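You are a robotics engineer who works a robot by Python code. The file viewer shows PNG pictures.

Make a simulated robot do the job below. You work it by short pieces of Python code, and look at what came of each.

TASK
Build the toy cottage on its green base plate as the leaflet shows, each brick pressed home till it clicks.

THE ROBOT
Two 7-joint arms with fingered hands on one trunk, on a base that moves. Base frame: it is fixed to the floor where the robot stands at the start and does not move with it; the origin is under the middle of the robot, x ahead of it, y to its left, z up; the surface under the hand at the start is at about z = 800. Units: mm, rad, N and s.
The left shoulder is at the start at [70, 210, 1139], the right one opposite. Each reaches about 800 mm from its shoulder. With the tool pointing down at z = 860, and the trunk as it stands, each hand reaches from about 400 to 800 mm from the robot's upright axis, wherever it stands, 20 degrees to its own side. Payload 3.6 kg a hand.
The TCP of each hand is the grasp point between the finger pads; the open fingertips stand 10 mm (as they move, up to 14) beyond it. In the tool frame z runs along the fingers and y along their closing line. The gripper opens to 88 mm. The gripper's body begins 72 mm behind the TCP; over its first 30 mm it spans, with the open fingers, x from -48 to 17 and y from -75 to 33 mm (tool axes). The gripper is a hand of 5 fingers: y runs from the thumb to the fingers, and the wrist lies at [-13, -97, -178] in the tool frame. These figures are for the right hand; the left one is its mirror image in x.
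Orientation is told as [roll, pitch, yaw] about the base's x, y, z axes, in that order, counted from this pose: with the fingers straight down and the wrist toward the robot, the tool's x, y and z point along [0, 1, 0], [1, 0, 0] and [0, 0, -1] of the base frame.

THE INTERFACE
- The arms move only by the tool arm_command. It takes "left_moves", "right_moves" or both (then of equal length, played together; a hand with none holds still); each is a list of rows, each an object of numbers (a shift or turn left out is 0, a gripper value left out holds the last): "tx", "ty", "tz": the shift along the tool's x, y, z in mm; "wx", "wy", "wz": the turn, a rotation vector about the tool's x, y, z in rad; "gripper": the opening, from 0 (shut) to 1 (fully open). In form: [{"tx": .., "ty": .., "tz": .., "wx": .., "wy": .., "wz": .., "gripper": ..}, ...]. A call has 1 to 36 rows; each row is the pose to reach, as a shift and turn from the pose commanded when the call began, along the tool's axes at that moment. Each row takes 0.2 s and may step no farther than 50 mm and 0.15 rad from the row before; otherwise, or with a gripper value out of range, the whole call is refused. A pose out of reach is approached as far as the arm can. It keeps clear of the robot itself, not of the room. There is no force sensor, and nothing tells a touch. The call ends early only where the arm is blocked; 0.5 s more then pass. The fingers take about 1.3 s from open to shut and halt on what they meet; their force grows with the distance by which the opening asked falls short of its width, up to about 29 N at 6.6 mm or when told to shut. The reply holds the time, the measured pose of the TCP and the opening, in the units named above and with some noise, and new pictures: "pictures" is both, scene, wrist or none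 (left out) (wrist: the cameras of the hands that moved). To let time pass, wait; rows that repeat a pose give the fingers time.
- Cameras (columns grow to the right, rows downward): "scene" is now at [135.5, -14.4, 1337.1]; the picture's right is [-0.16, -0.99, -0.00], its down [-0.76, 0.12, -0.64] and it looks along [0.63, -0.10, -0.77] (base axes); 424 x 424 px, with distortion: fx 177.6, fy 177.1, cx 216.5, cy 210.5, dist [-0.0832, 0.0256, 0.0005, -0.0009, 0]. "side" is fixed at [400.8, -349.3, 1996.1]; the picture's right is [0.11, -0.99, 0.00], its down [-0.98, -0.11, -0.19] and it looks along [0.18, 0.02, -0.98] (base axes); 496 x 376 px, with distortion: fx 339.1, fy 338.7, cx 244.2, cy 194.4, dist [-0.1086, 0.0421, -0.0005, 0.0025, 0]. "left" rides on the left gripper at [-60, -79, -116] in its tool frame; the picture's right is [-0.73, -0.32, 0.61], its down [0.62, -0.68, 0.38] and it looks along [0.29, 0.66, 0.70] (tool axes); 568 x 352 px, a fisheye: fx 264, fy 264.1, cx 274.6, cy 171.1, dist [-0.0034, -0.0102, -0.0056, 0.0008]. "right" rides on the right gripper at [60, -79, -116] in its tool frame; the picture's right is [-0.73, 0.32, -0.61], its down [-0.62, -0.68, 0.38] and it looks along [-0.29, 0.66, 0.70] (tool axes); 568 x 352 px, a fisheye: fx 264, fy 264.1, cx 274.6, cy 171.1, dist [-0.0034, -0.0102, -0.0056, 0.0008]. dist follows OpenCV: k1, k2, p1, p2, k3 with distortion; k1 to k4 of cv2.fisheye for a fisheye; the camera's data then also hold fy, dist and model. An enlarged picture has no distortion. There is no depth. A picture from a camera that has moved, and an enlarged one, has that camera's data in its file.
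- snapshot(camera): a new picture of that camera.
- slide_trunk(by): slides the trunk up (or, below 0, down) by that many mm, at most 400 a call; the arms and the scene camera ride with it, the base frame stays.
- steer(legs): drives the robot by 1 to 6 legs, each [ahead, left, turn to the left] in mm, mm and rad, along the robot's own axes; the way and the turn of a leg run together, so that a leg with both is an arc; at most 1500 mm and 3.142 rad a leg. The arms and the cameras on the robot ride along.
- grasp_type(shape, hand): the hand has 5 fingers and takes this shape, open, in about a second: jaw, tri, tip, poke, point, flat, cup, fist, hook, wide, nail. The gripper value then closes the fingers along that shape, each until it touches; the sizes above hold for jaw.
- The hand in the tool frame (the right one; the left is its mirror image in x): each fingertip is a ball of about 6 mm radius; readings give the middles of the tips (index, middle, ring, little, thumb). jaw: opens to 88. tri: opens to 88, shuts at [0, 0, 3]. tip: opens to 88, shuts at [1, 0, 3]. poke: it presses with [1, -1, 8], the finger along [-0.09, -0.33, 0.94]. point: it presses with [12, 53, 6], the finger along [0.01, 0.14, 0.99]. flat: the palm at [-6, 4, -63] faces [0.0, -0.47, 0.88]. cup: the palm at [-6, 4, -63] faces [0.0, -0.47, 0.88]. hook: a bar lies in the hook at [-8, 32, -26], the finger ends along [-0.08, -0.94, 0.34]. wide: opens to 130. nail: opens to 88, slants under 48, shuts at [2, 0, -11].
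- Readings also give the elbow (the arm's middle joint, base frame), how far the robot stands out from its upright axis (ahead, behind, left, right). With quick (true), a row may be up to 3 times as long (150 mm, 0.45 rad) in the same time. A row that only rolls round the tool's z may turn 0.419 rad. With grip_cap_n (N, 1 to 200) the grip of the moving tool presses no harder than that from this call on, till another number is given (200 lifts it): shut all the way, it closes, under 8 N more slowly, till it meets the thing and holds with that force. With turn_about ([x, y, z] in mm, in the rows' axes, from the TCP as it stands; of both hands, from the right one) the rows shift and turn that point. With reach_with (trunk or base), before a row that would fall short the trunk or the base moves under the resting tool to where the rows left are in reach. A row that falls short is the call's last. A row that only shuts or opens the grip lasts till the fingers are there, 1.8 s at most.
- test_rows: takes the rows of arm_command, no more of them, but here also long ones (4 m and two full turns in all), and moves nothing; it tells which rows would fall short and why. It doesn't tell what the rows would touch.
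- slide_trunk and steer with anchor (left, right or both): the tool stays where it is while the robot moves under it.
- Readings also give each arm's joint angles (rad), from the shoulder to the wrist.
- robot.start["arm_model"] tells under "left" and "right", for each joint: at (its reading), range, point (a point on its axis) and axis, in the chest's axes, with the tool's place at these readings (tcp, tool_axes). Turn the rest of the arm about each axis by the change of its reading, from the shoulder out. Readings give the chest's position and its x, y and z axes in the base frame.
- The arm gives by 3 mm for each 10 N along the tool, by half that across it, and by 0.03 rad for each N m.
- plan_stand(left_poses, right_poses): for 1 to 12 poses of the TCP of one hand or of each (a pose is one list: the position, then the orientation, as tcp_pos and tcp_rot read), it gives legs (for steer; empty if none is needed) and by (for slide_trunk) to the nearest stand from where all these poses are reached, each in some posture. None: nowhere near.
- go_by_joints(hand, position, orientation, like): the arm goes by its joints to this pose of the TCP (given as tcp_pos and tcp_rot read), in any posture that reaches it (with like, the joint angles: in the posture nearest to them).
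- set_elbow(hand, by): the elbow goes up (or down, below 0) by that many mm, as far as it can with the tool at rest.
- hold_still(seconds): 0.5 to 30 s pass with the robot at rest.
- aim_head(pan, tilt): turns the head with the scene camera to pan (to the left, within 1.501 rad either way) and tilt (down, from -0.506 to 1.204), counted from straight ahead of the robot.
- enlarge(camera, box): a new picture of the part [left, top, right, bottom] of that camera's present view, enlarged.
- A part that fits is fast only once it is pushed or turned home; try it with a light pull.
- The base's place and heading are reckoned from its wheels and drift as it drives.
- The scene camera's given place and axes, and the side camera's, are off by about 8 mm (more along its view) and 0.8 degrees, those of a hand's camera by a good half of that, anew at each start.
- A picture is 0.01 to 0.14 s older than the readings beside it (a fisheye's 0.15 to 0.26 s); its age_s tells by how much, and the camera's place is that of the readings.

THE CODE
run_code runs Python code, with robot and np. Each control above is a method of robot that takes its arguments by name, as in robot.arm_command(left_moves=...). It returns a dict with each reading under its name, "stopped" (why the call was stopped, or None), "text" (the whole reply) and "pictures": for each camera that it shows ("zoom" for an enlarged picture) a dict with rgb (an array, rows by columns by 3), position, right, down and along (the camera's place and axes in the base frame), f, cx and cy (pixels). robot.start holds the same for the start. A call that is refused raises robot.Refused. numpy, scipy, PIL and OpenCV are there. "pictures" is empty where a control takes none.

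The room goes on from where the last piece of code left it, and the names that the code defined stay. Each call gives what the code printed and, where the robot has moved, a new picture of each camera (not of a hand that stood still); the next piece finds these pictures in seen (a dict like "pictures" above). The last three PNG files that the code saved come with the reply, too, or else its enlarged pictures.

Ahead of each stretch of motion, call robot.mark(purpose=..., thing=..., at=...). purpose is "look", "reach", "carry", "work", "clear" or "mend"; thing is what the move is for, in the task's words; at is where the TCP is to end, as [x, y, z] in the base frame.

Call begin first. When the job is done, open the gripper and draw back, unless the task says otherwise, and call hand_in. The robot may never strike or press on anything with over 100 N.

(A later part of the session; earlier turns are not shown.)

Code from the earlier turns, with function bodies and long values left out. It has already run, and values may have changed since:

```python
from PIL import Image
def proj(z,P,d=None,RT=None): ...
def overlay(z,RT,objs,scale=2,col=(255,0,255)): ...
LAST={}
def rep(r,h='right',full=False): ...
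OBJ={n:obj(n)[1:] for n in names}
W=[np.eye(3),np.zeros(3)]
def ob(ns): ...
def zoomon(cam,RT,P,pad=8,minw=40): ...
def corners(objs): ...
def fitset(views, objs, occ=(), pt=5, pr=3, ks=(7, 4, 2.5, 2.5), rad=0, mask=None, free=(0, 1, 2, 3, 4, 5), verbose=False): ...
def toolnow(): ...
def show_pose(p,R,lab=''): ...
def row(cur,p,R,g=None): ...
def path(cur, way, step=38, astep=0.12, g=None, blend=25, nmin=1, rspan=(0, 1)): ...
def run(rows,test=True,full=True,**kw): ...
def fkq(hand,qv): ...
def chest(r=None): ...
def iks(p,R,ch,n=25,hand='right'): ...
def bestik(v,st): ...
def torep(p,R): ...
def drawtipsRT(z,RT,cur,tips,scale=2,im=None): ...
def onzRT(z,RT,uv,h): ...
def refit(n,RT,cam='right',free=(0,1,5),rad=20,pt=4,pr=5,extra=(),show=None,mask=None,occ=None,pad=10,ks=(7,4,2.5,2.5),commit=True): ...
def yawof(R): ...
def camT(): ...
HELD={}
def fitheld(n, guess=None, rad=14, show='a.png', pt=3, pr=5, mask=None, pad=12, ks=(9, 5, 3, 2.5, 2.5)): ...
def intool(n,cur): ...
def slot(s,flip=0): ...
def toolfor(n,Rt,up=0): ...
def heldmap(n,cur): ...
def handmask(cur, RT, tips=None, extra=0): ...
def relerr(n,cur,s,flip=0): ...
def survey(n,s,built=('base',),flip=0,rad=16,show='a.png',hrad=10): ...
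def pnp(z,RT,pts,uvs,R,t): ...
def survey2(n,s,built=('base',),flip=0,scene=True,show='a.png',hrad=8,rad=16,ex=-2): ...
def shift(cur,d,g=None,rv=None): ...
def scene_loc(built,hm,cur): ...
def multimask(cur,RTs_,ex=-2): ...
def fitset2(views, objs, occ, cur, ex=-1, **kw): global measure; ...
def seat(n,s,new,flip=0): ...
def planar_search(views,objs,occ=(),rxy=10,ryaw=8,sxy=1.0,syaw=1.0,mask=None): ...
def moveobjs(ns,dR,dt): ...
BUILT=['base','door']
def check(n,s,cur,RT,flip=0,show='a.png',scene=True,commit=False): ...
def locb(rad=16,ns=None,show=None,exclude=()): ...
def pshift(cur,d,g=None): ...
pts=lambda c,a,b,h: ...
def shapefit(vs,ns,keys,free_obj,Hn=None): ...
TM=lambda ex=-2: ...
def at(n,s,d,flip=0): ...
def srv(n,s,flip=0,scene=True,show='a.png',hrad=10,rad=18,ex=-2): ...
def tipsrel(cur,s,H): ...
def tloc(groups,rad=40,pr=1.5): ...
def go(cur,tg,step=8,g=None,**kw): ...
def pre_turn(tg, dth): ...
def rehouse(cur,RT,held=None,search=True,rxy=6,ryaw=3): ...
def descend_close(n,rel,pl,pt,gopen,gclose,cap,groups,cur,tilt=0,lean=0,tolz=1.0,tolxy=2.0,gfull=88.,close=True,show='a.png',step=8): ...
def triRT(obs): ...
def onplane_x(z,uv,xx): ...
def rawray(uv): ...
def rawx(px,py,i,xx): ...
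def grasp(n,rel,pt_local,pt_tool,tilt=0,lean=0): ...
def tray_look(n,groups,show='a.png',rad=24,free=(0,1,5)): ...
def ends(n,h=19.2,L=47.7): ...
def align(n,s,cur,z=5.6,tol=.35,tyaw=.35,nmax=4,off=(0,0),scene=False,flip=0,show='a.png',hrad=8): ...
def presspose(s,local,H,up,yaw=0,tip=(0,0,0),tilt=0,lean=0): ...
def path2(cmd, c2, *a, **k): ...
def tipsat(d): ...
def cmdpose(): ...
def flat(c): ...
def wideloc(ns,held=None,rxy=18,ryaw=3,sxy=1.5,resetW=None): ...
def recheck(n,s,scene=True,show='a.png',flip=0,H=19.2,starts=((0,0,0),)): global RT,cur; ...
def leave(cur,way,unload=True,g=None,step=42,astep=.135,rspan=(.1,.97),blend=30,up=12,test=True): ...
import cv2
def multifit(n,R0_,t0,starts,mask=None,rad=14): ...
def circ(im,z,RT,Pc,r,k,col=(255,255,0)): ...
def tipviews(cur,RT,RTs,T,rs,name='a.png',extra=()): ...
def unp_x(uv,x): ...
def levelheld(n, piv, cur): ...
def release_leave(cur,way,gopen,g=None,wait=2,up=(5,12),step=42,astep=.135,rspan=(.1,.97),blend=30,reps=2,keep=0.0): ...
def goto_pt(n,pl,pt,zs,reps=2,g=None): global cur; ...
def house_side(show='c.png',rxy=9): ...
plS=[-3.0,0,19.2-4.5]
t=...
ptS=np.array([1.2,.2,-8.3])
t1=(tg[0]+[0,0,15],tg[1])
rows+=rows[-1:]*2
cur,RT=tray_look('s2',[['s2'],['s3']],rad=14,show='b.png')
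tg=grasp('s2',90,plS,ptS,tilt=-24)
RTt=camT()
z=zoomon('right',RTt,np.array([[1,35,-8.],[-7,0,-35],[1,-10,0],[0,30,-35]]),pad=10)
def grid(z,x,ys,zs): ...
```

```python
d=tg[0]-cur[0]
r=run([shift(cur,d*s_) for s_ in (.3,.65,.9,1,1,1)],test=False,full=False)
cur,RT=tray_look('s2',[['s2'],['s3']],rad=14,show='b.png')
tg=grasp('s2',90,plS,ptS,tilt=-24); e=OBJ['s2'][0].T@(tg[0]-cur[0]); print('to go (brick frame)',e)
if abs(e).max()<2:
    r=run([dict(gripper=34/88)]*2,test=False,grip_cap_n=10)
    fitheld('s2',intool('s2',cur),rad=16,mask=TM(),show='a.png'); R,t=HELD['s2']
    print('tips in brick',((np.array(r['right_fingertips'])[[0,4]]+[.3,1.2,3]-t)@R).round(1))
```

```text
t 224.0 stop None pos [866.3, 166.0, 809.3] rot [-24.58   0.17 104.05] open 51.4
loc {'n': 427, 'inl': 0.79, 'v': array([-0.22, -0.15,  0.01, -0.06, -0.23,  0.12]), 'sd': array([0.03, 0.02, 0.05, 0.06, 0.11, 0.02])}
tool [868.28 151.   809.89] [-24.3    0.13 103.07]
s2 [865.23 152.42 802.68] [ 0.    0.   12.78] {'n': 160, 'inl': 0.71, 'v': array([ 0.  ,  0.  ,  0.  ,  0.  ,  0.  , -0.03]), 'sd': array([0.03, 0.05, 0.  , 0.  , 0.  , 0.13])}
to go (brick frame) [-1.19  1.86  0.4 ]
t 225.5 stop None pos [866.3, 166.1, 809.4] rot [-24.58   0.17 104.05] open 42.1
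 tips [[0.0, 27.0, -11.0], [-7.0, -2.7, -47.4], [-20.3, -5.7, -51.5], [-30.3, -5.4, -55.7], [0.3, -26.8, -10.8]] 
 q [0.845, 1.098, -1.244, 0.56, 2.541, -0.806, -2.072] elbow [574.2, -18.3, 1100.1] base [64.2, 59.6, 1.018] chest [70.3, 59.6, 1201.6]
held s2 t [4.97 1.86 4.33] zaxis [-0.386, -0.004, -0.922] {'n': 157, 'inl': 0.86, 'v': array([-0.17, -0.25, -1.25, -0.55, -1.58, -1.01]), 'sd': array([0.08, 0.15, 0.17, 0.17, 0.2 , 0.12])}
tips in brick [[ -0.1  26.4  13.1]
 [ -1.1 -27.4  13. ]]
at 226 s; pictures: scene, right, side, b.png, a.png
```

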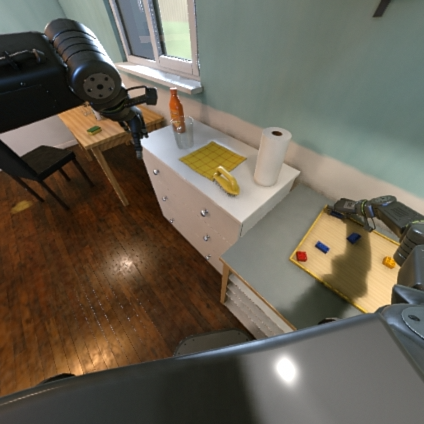

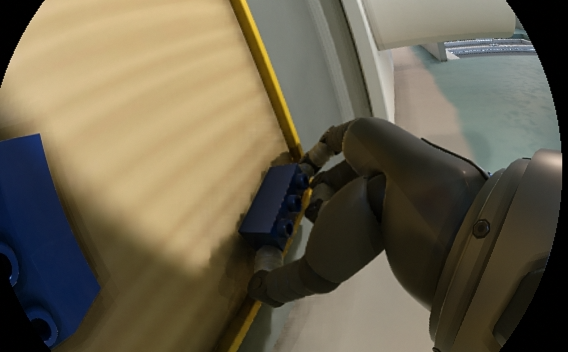

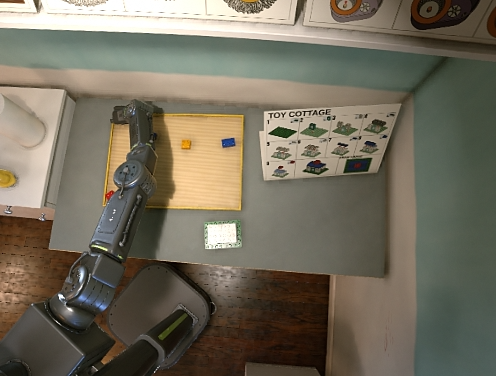

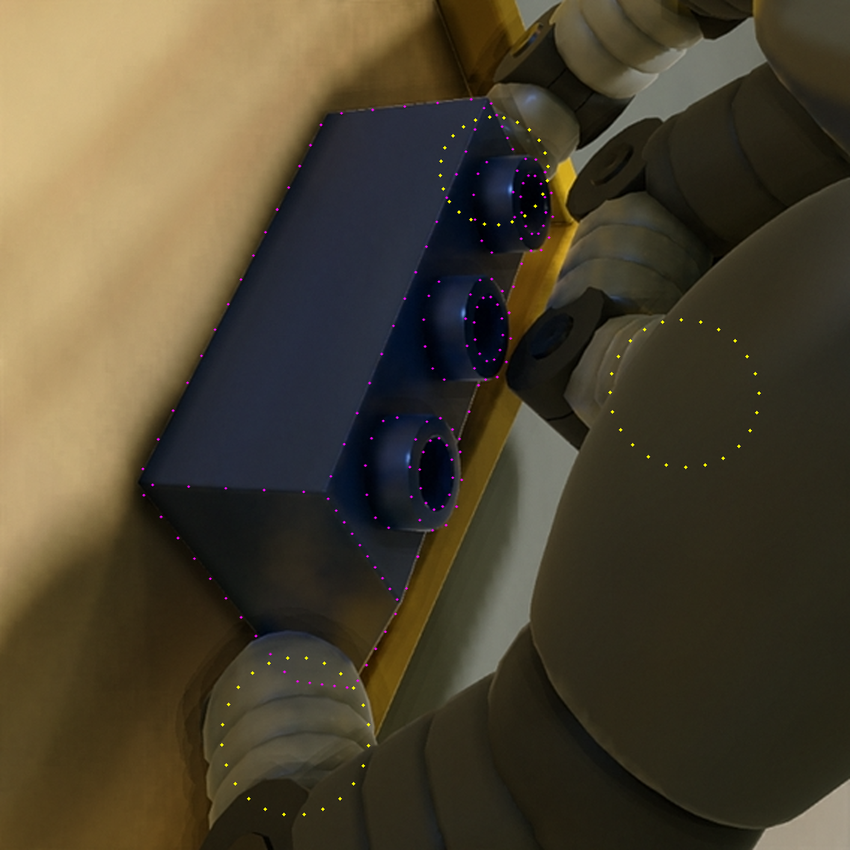

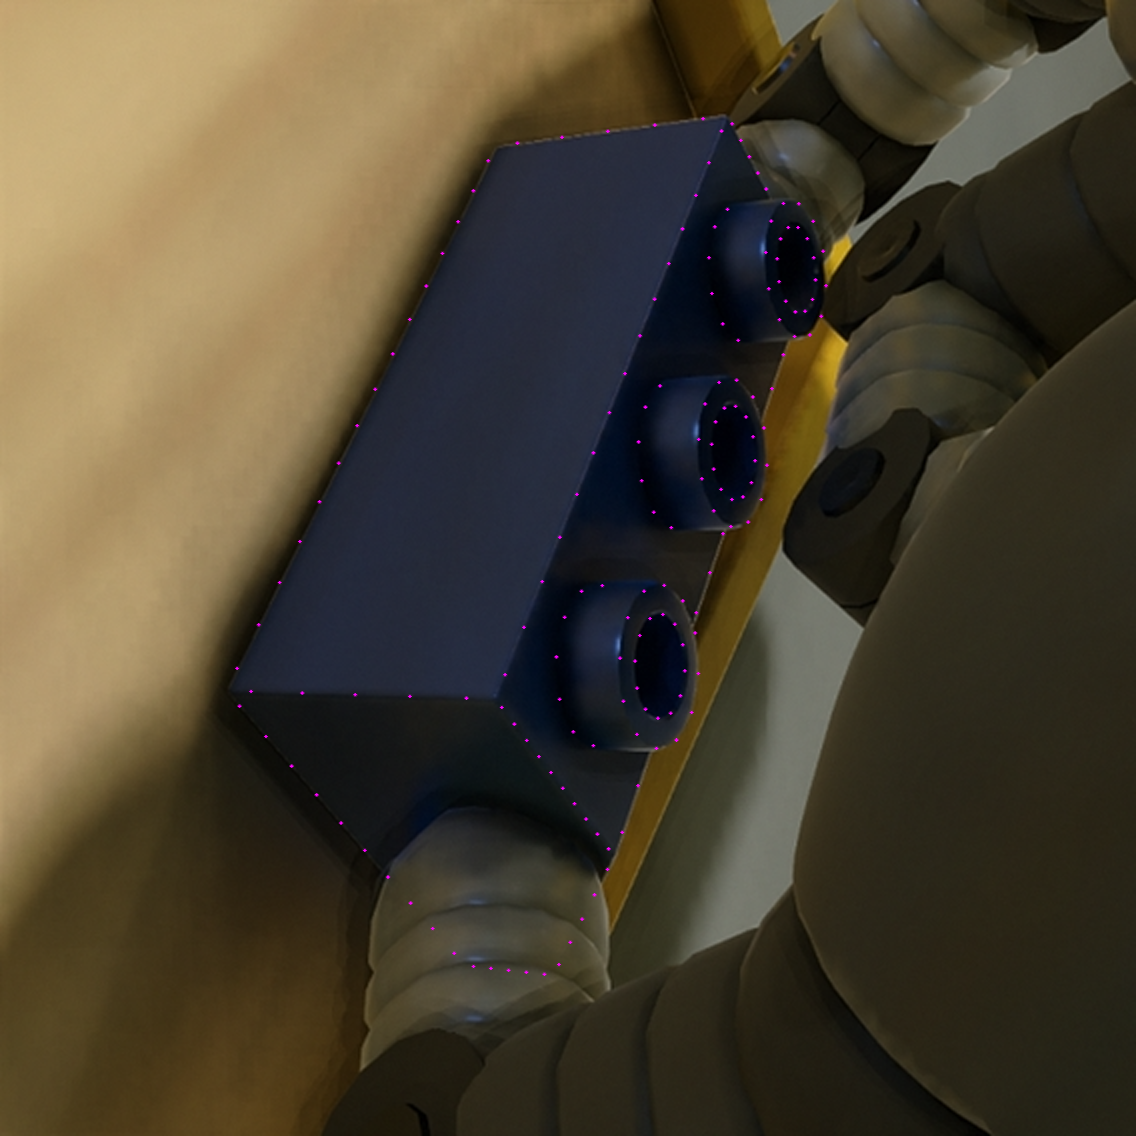

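```python
house_side(rxy=7)
del OBJ['s2']
robot.mark(purpose='carry',thing='blue roof slope',at=[round(float(v),1) for v in W[0].T@(at('s2','bL',(0,0,3.5))[0]-W[1])])
r=run([shift(cur,d) for d in ([-.5,0,3],[-2,0,9],[-4,0,18],[-8,-2,28],[-8,-2,28])],test=False,full=False)
fitheld('s2',rad=16,mask=TM(),show='a.png'); R,t=HELD['s2']
print('tips in brick',((np.array(r['right_fingertips'])[[0,4]]+[.3,1.2,3]-t)@R).round(1))
cur=toolnow(); dth=np.radians(-35)
hv=pre_turn(at('s2','bL',(0,0,34)),dth); show_pose(*hv,'pre-turn')
rows=path(cur,[cur[0]+[-45,-15,50],hv],step=36,astep=.1,blend=40); print(len(rows),robot.test_rows(right_moves=rows)['text'][:300])
```

```text
side (np.float64(0.0), np.float64(1.0), np.float64(-1.0)) house [ 476.18 -263.91  796.99] 9.58
t 226.9 stop None pos [857.9, 163.7, 837.0] rot [-24.58   0.29 104.05] open 42.2
held s2 t [5.01 2.71 4.7 ] zaxis [-0.387, -0.006, -0.922] {'n': 157, 'inl': 0.87, 'v': array([0.03, 0.82, 0.38, 0.17, 0.07, 0.74]), 'sd': array([0.1 , 0.17, 0.18, 0.17, 0.2 , 0.12])}
tips in brick [[  0.1  26.7  12.3]
 [ -0.9 -28.3  13.4]]
pre-turn [585.2   61.73 888.09] [-22.79   0.37 134.47]
11 every row is in reach
right fingertips at the last pose, as now bent (base frame): [[562.0, 86.0, 897.0], [577.0, 59.0, 936.0], [586.0, 65.0, 947.0], [592.0, 70.0, 955.0], [600.0, 47.0, 898.0]]
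at 227 s; pictures: scene, right, side, c.png, a.png
```

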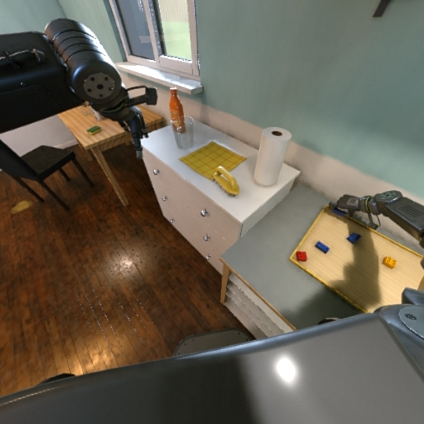

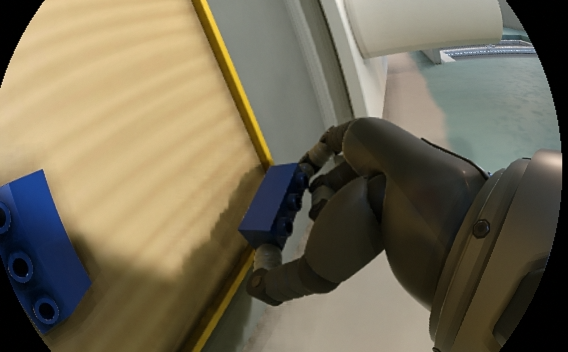

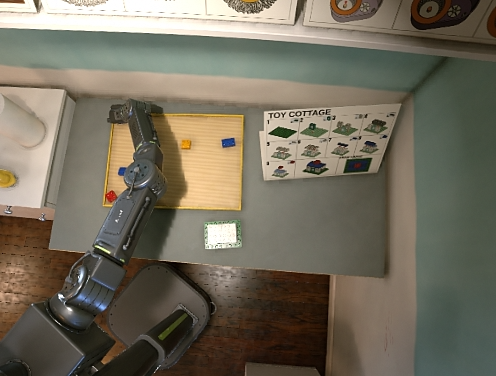

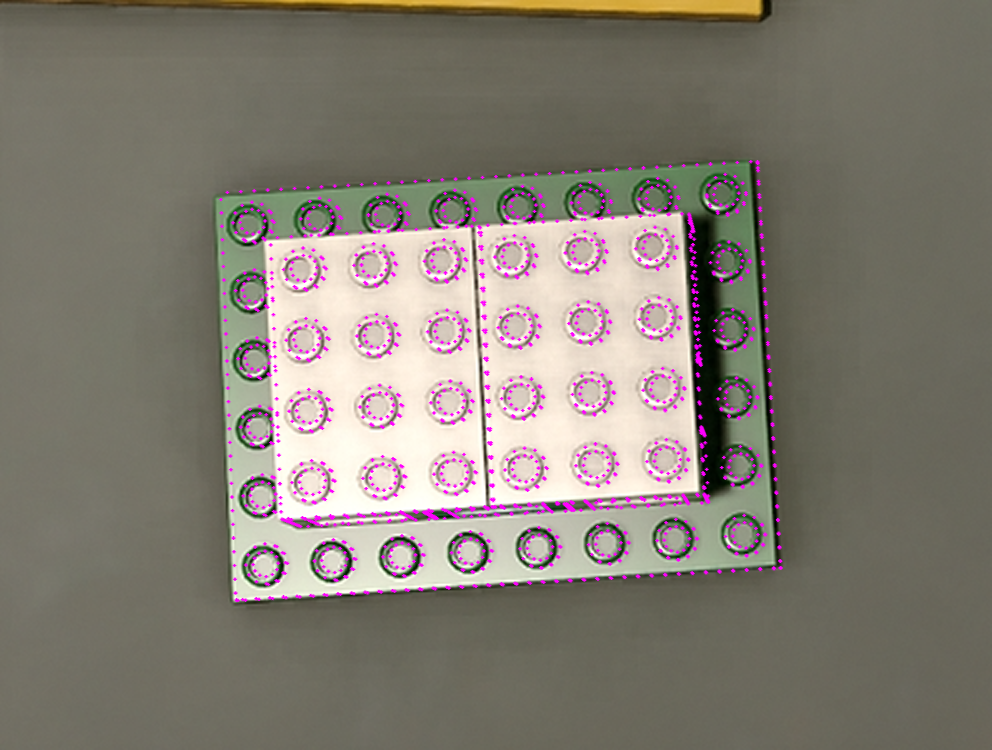

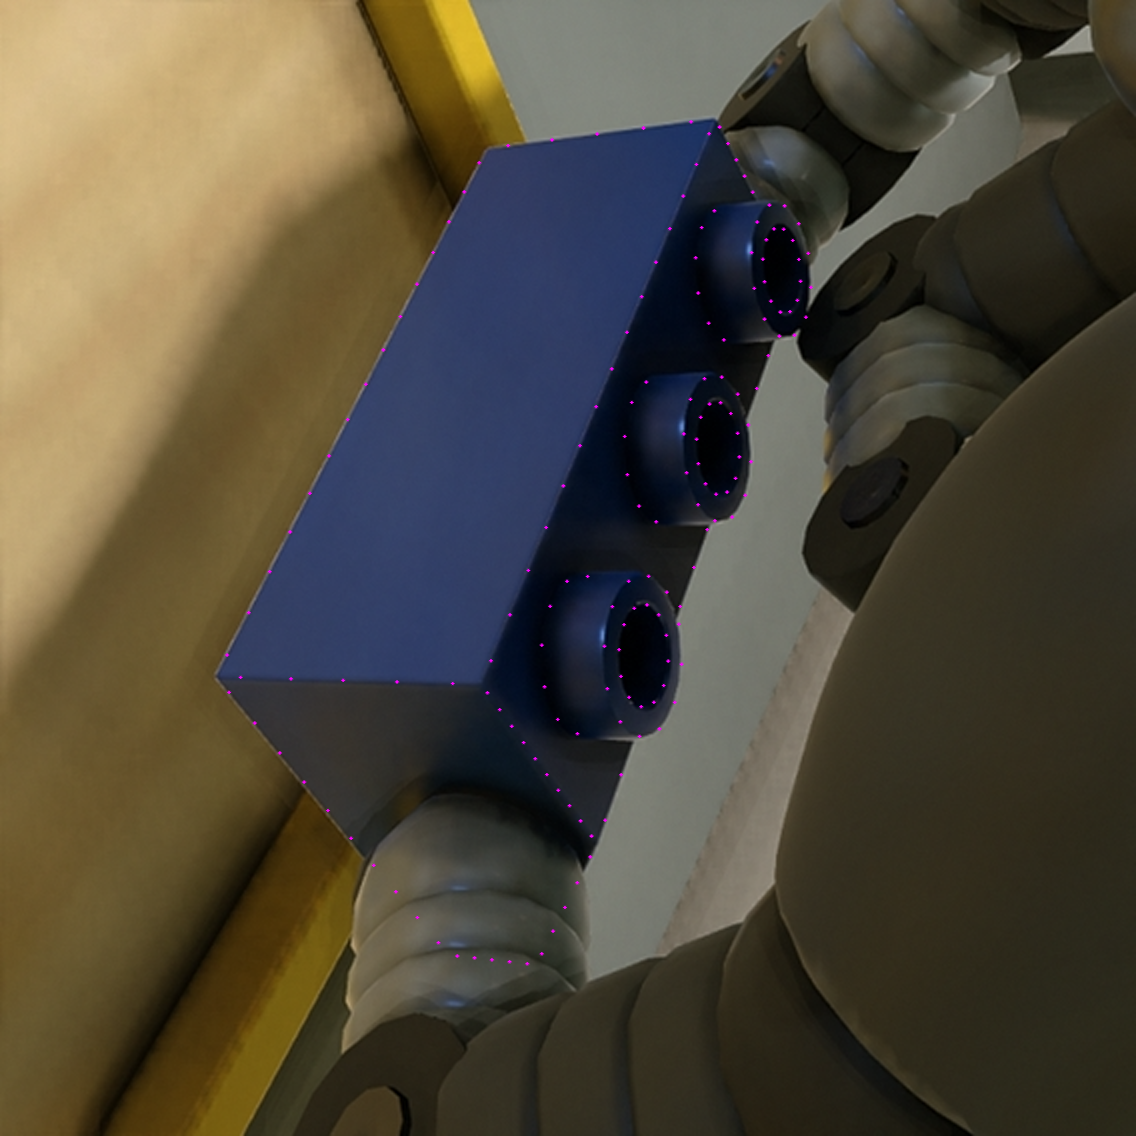

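```python
r=run(rows,test=False,full=False)
if r['right_opening']>38:
    r=rep(robot.steer(legs=[[0,0,dth]]),full=True)
    cur=toolnow(); t1=at('s2','bL',(0,0,24))
    rows=[shift(cur,[0,0,-4]),shift(cur,[0,0,-8]),shift(cur,[0,0,-8])]
    r=run(rows,test=False,full=False)
    fitheld('s2',rad=16,mask=TM(),show='a.png')
    zz,RT=wideloc(BUILT,'s2',rxy=14,ryaw=3,sxy=1.4)
    cur,RT=srv('s2','bL',scene=False,show='b.png')
```

```text
t 230.2 stop None pos [586.2, 69.9, 888.6] rot [-23.15   0.46 135.39] open 42.2
t 232.5 stop None pos [489.8, -241.0, 889.1] rot [-23.03   0.4   98.95] open 42.2
 tips [[-0.2, 28.1, -9.8], [-7.4, -1.8, -49.3], [-20.4, -3.5, -54.3], [-31.0, -4.8, -59.4], [0.0, -27.4, -12.1]] 
 q [1.002, 1.986, -1.744, 2.039, 2.559, -0.562, -2.297] elbow [237.5, -413.3, 1254.7] base [65.2, 61.4, 0.38] chest [68.4, 57.0, 1205.7]
t 233.5 stop None pos [489.9, -241.9, 880.0] rot [-23.03   0.4   98.95] open 42.2
held s2 t [4.29 2.52 4.71] zaxis [-0.374, 0.004, -0.927] {'n': 155, 'inl': 0.79, 'v': array([-0.59, -0.09, -0.04,  0.26, -0.8 , -0.98]), 'sd': array([0.1 , 0.17, 0.18, 0.17, 0.21, 0.13])}
search (np.float64(-4.1999999999999975), np.float64(-4.1999999999999975), np.float64(1.0))
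tool [ 489.93 -246.5   879.86] [-22.92   0.28  96.9 ]
loc 2190 0.91 [ 0.7   0.86 -0.26 -0.01  0.18 -0.99]
tool [ 488.76 -247.06  880.19] [-23.09   0.29  97.88]
held [4.27 2.57 4.7 ] [-0.374, 0.002, -0.927] 154 0.82 [0.13 0.19 0.14 0.13 0.21 0.18]
ERR vs slot bL xyz [-2.8  -6.89 26.38] rot [-0.46 -1.11 -0.72]
at 234 s; pictures: scene, right, left, side, a.png, b.png
```

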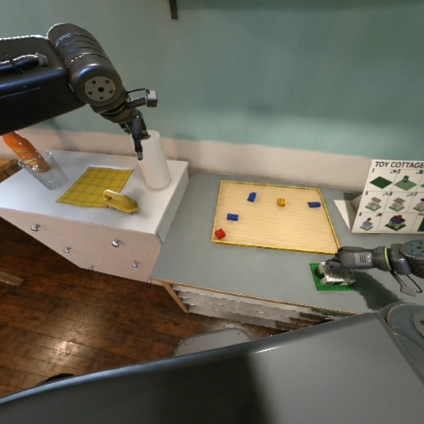

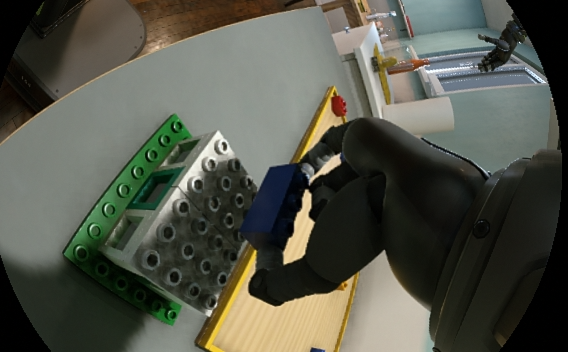

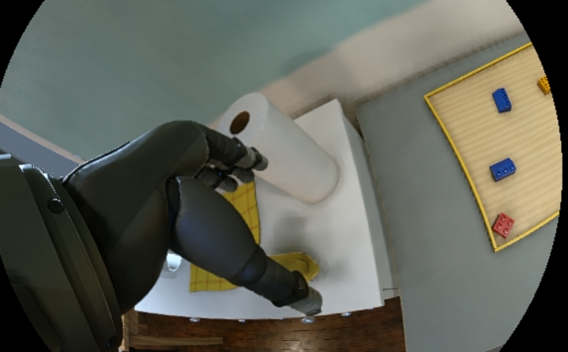

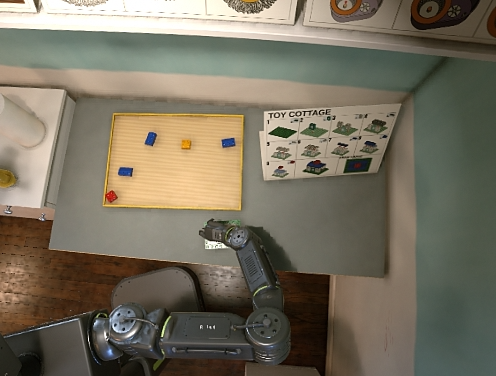

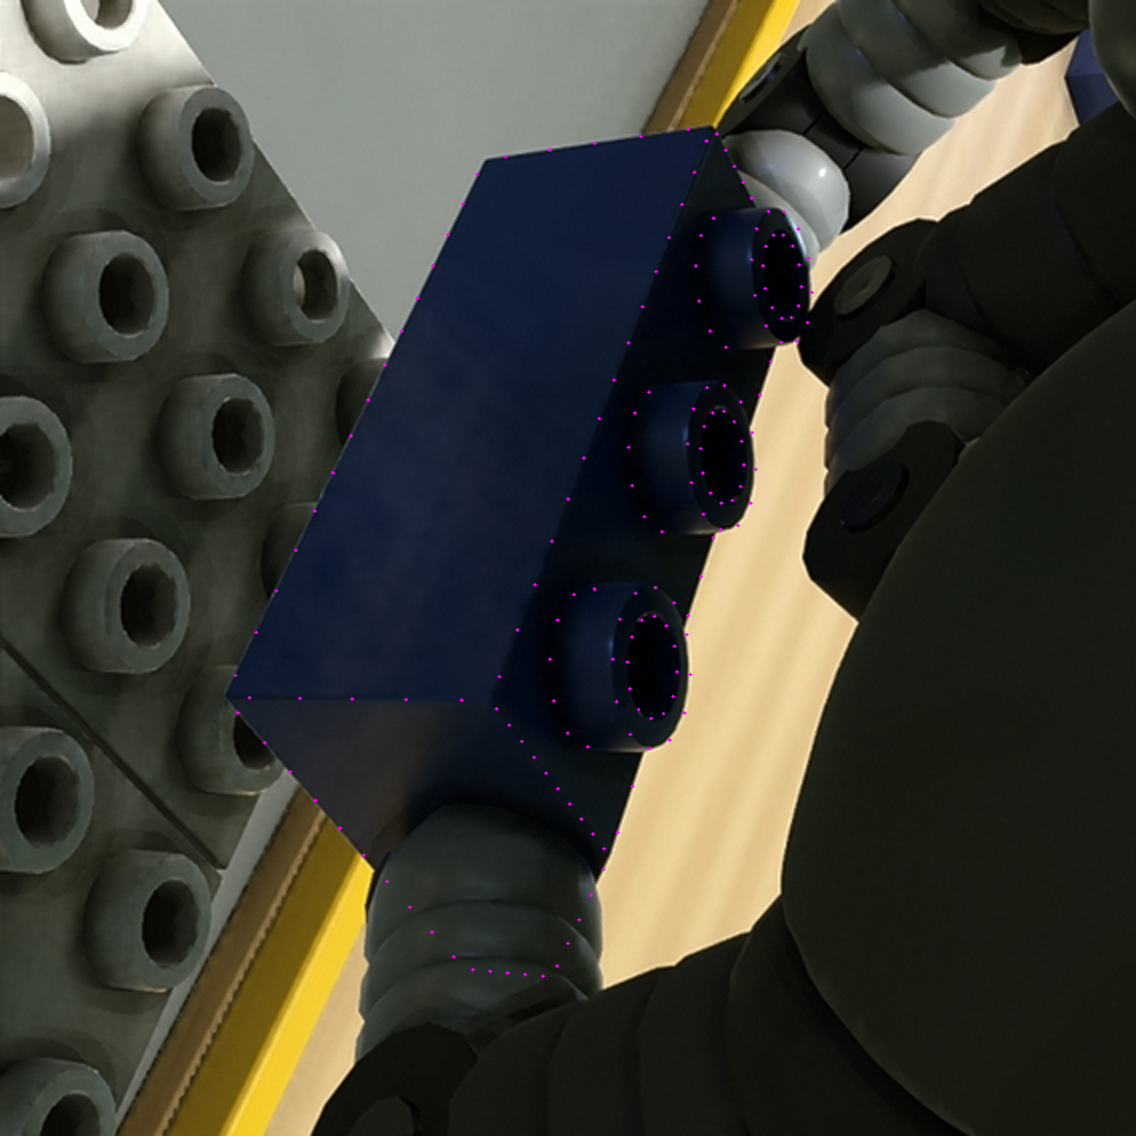

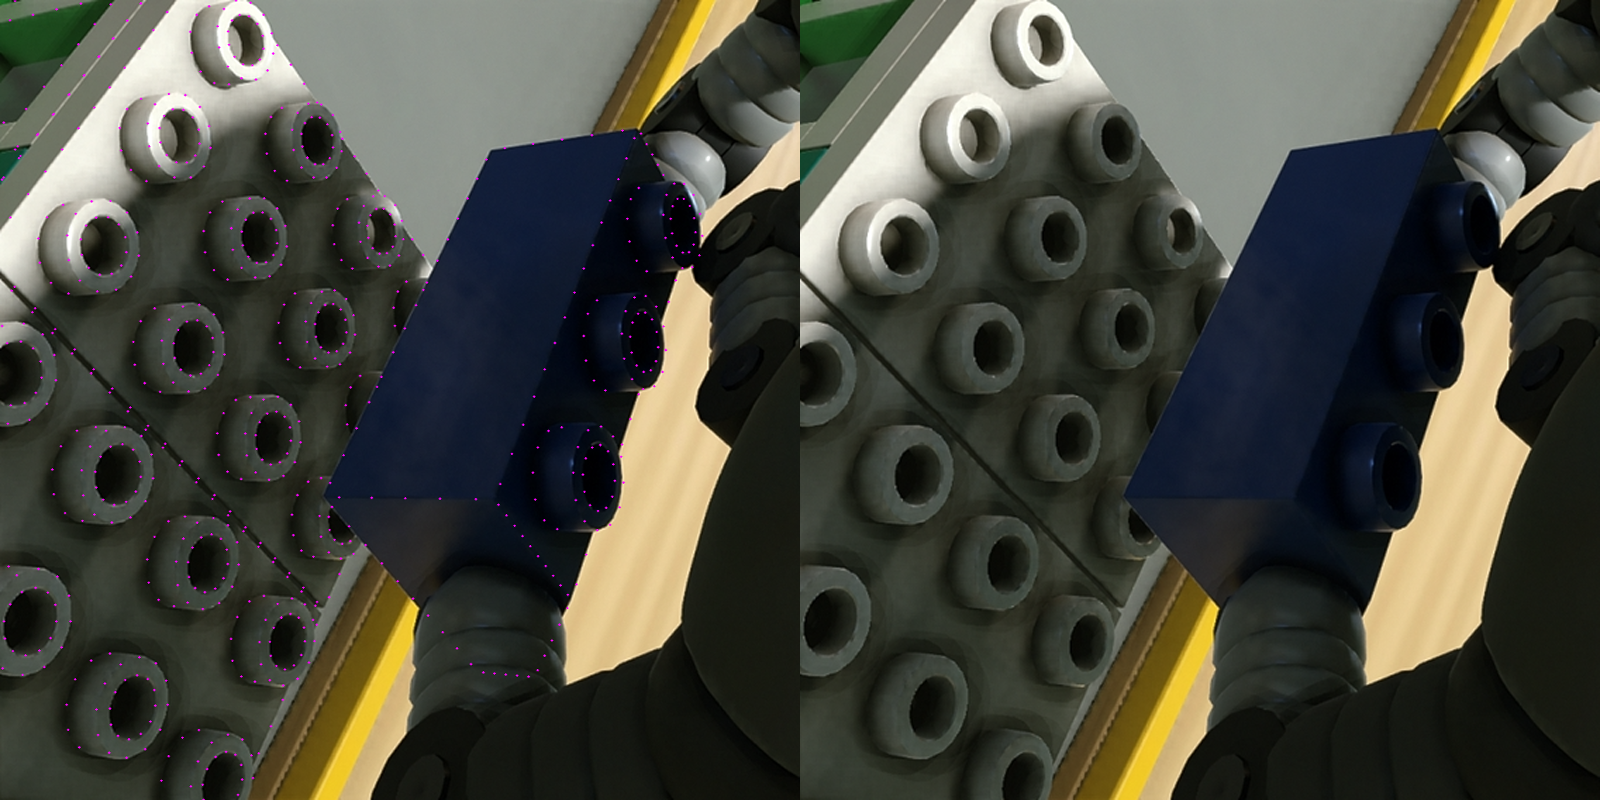

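```python
tg=at('s2','bL',(0,0,6.5)); rows=path(cur,[tg[0]+[0,0,8],tg],step=9,astep=.06,blend=6); rows+=rows[-1:]*2
r=run(rows,test=False,full=False)
cur,RT=srv('s2','bL',scene=True,show='a.png')
```

```text
t 234.8 stop None pos [492.2, -234.3, 860.5] rot [-22.    -0.17  99.81] open 42.2
loc 2000 0.87 [-0.15 -0.55  0.28  0.05  0.14 -0.07]
tool [ 491.52 -238.26  861.61] [-22.05  -0.23  98.82]
scene 1985 0.89
held [4.69 2.   4.24] [-0.379, 0.008, -0.925] 246 0.65 [0.06 0.09 0.07 0.12 0.19 0.14]
ERR vs slot bL xyz [0.66 0.8  8.13] rot [-0.23  0.26 -0.23]
at 235 s; pictures: scene, right, side, a.png
```

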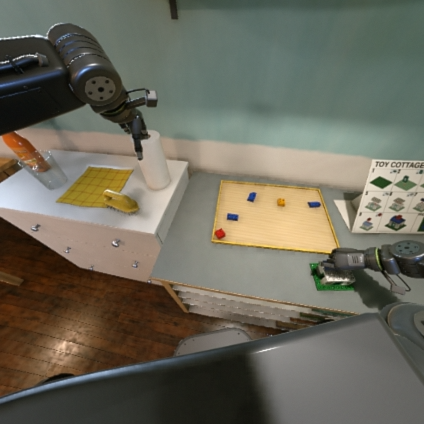

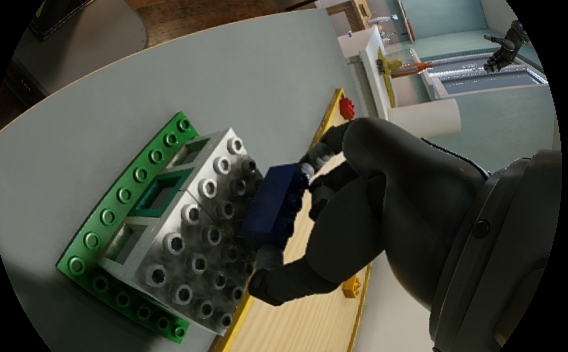

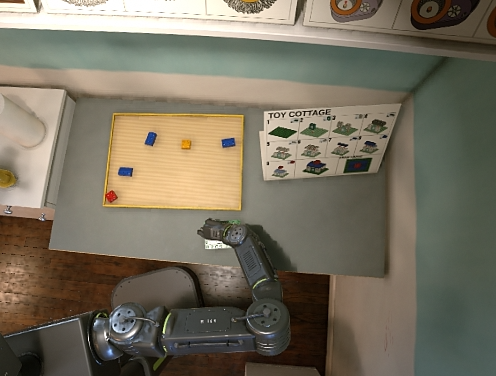

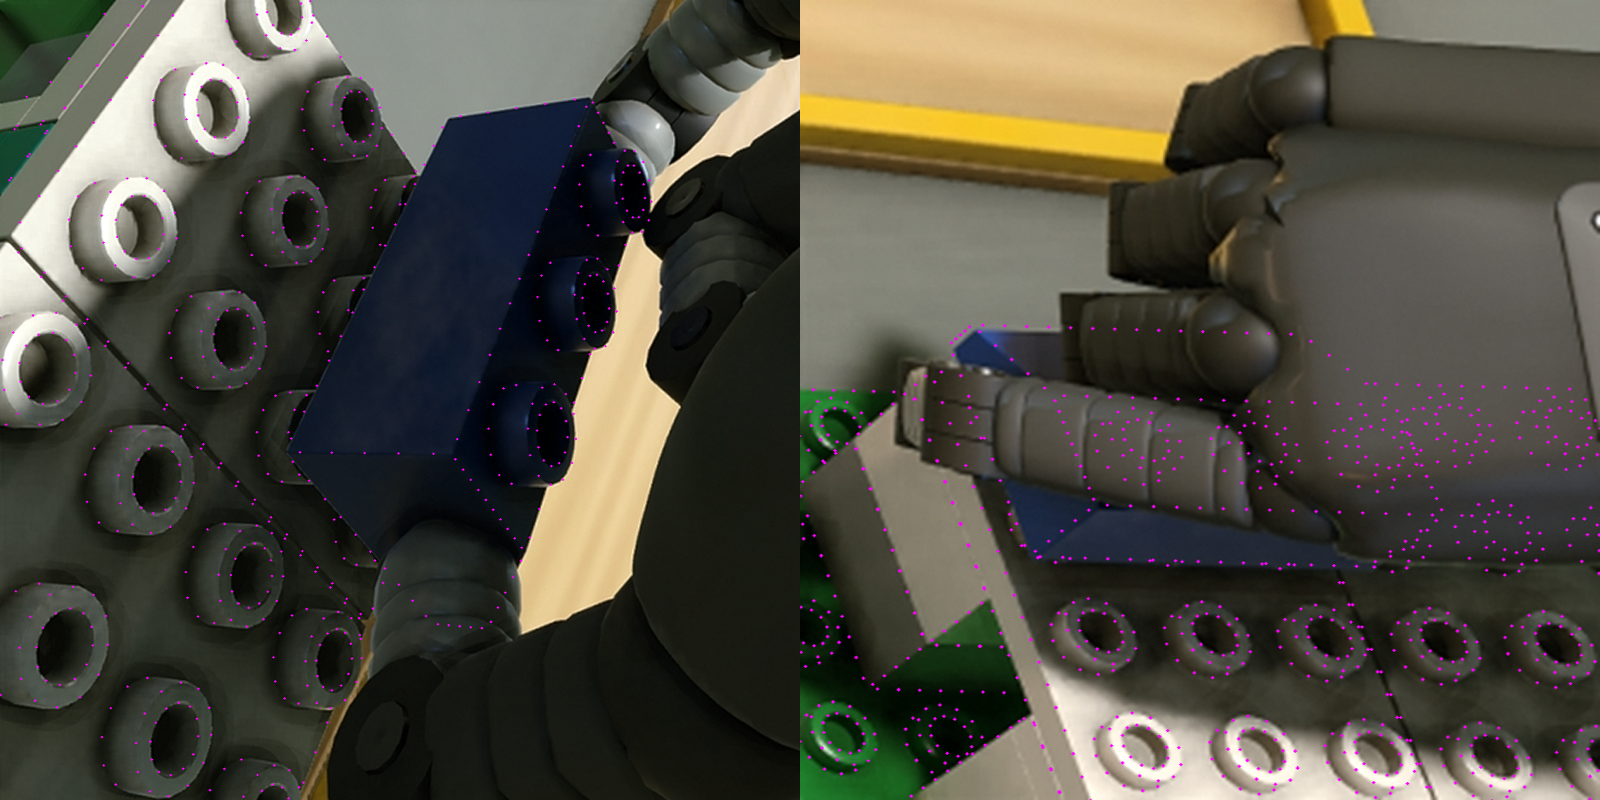

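```python
e,a=LAST['err']
r=run([pshift(cur,[-e[0],-e[1],-z]) for z in (2,4,5.6,5.6,5.6)],test=False,full=False)
cur,RT=srv('s2','bL',scene=True,show='a.png')
```

```text
t 236.0 stop None pos [492.5, -234.3, 856.3] rot [-22.    -0.17  99.81] open 42.5
loc 1924 0.87 [ 0.97  0.54  0.55 -0.04 -0.03 -0.05]
tool [ 491.09 -238.96  856.37] [-22.1   -0.33  98.9 ]
scene 1987 0.89
held [4.36 1.87 3.66] [-0.371, 0.008, -0.929] 247 0.7 [0.05 0.08 0.06 0.12 0.18 0.15]
ERR vs slot bL xyz [0.21 0.05 3.55] rot [-0.14 -0.3   0.19]
at 236 s; pictures: scene, right, side, a.png
```

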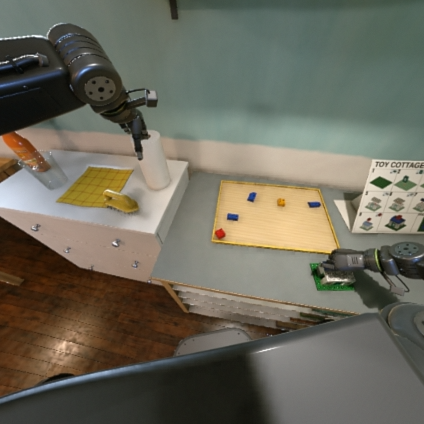

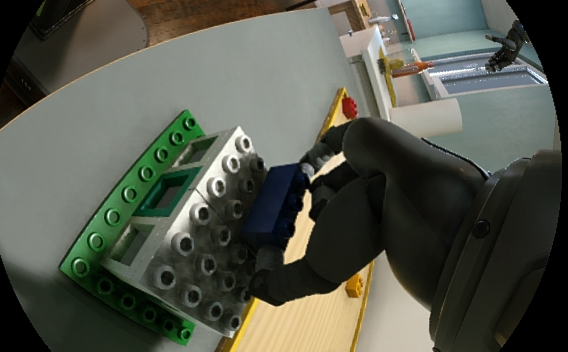

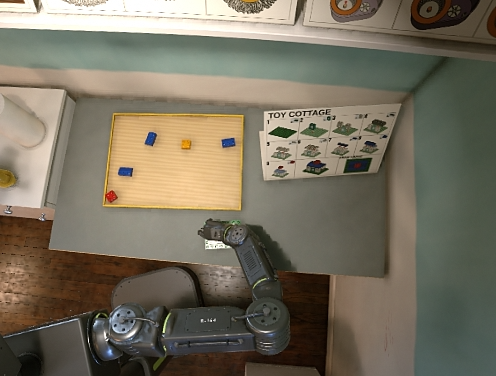

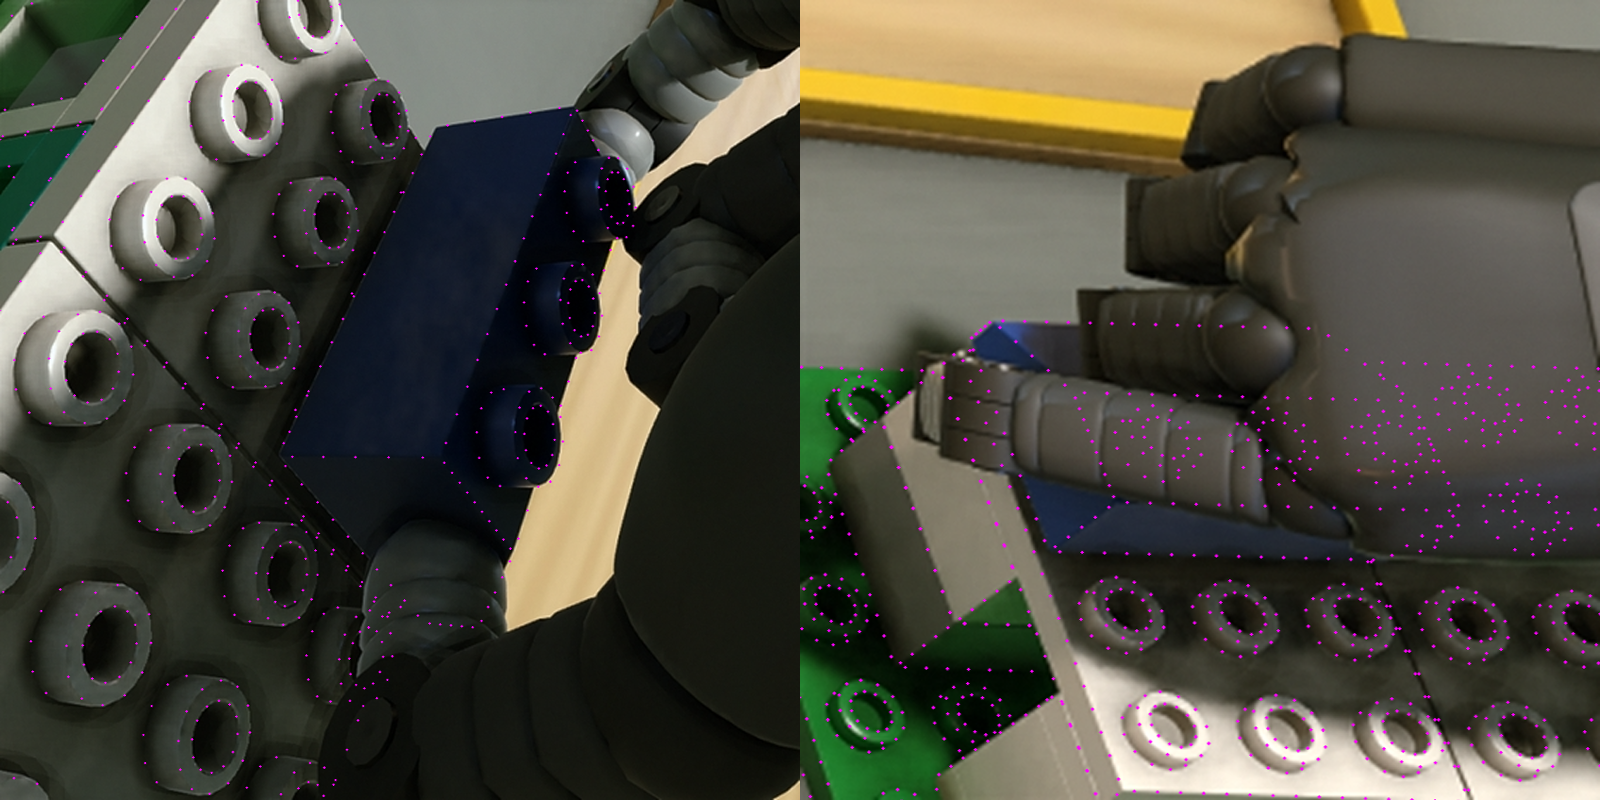

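```python
OBJ['s2']=heldmap('s2',cur)[1:]; BUILT.append('s2')
robot.mark(purpose='work',thing='blue roof slope',at=[492.5,-234.3,851.5])
r=run([dict(gripper=0)]+[pshift(cur,[0,0,-z],0) for z in (2.5,5,7.5,10,12.5,12.5,12.5)],test=False,grip_cap_n=22)
recheck('s2','bL',starts=[(0,0,0),(1.8,0,5),(1.8,0,-5),(3.4,0,0)],scene=False); c=cmdpose(); show_pose(*c,'cmd')
```

```text
t 237.8 stop None pos [492.0, -236.0, 849.8] rot [-22.29  -0.17  99.52] open 43.1
 tips [[-0.1, 28.1, -11.2], [-7.4, -1.8, -49.3], [-20.4, -3.5, -54.3], [-31.0, -4.8, -59.4], [-1.6, -25.5, -12.1]] 
 q [1.121, 1.878, -1.929, 1.948, 2.578, -0.527, -2.363] elbow [263.6, -412.3, 1229.5] base [65.3, 61.4, 0.381] chest [67.2, 60.3, 1207.2]
loc {'n': 1475, 'inl': 0.89, 'v': array([-0.69,  0.73, -1.36, -0.09, -0.01, -0.  ]), 'sd': array([0.03, 0.02, 0.06, 0.05, 0.05, 0.03])}
tool [ 490.75 -239.76  850.  ] [-22.19  -0.26  98.66]
 start (0, 0, 0) 128 0.82 SEAT s2 xyz [ 0.88  0.75 -0.41] rot [0.23 0.05 0.44]
 start (1.8, 0, 5) 93 0.56 SEAT s2 xyz [-0.21 -0.33  1.75] rot [-1.12  5.61 -0.04]
 start (1.8, 0, -5) 132 0.61 SEAT s2 xyz [-0.25 -0.98  1.32] rot [-0.82 -1.58 -0.79]
 start (3.4, 0, 0) 93 0.65 SEAT s2 xyz [ 0.3  -0.01  2.49] rot [-1.61  1.91  0.11]
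tips rel. top [[-1.3, 25.5, -6.5], [-9.4, -4.4, 31.4], [-1.1, -28.1, -5.3]]
cmd [ 490.21 -241.11  842.43] [-22.13  -0.24  98.89]
at 238 s; pictures: scene, right, side, a.png
```

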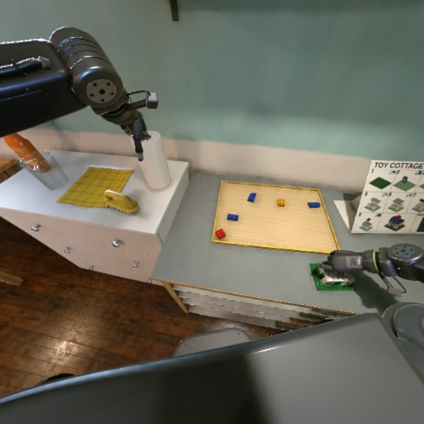

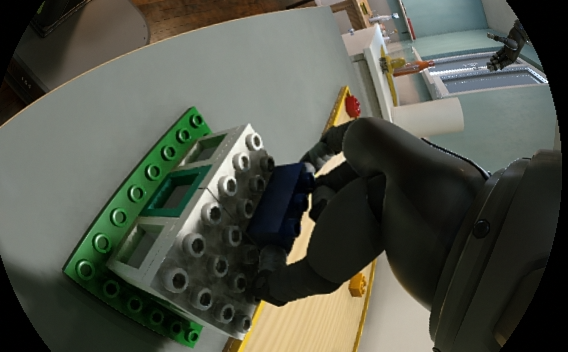

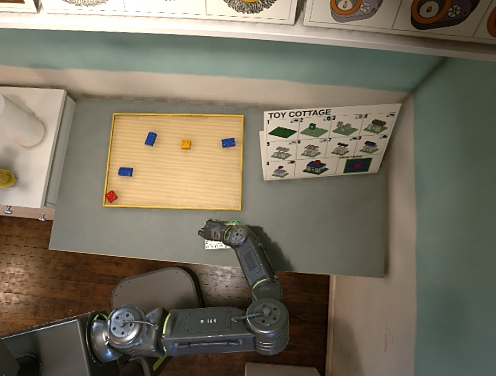

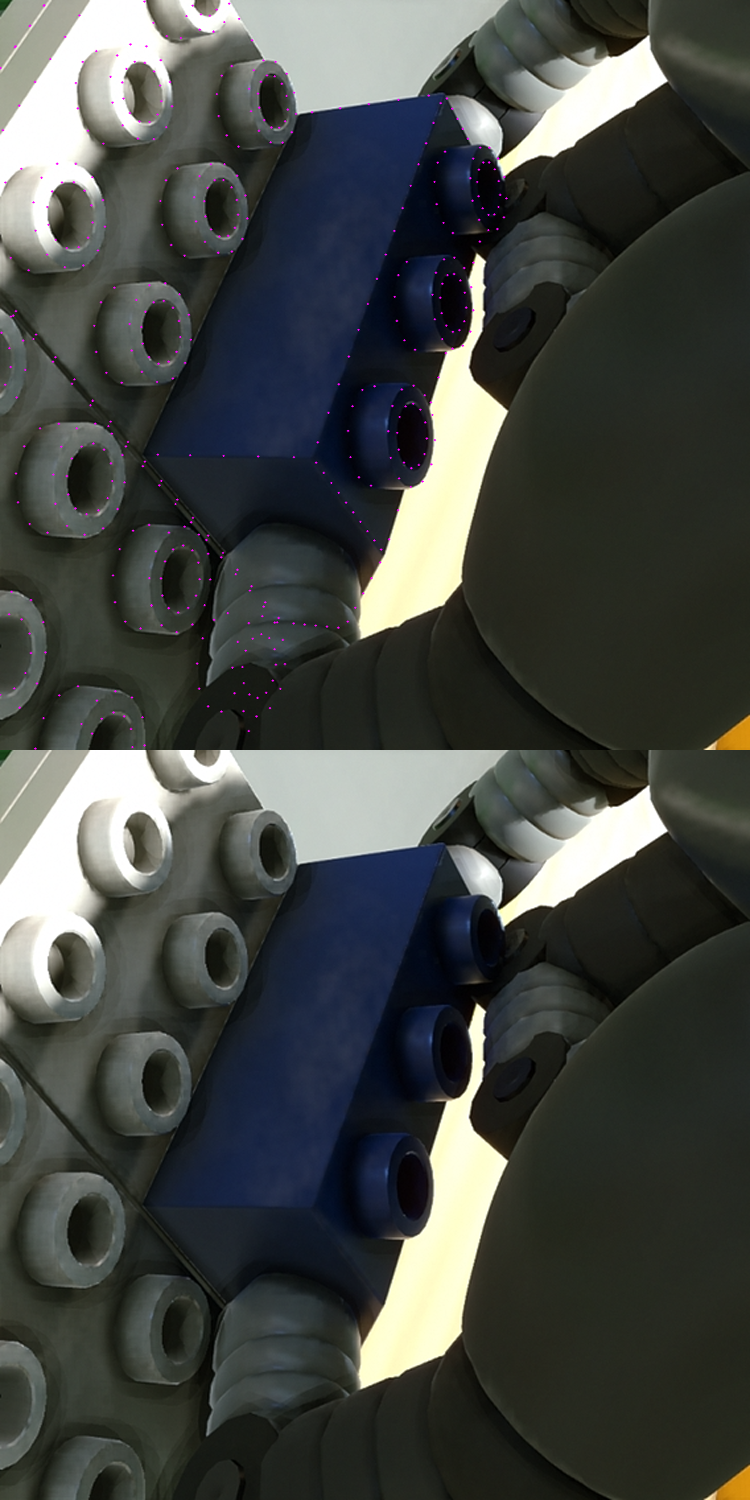

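```python
def seatfit(n,s,flip=0,scene=False,show=None):
    oth=[m for m in BUILT if m!=n]; Rs,ts=slot(s,flip); me=[(n,Rs,ts)]
    zh=zoomon('right',RT,corners(me),pad=14); vs=[(zh,RT)]
    dR,dt,info=fitset(vs,me,ob(oth),2,2.5,rad=12,mask=handmask(cur,RT),free=(2,3,4),ks=(7,4,2.5,2.5)); new=(dR@Rs,dR@ts+dt); print(info['n'],info['inl'],end=' '); seat(n,s,new,flip)
    if show: Image.fromarray(overlay(zh,RT,ob(oth)+[(n,)+new])).save(show)
seatfit('s2','bL')
OBJ['s2']=slot('bL')
plT=[-8,0,19.2]
tg=grasp('s1',90,plT,[1.1,0.2,14.0])
rows=release_leave(cur,[cur[0]+[5,10,38],tg[0]+[-20,-40,35],tg],53/88,g=(53/88,41/88,.3,.7),step=42,up=(7,17),keep=1.0,wait=2)
```

```text
131 0.8 SEAT s2 xyz [-0.16 -0.   -0.16] rot [-0.03  0.93 -0.  ]
cmd [ 490.21 -241.11  842.43] [-22.13  -0.24  98.89]
21 every row is in reach
right fingertips at the last pose, as now bent (base frame): [[652.0, 154.0, 845.0], [660.0, 125.0, 883.0], [674.0, 123.0, 889.0], [684.0, 123.0, 893.0], [656.0, 100.0, 846.0]]
at 238 s; pictures: scene, side, 1195_zoom.png
```

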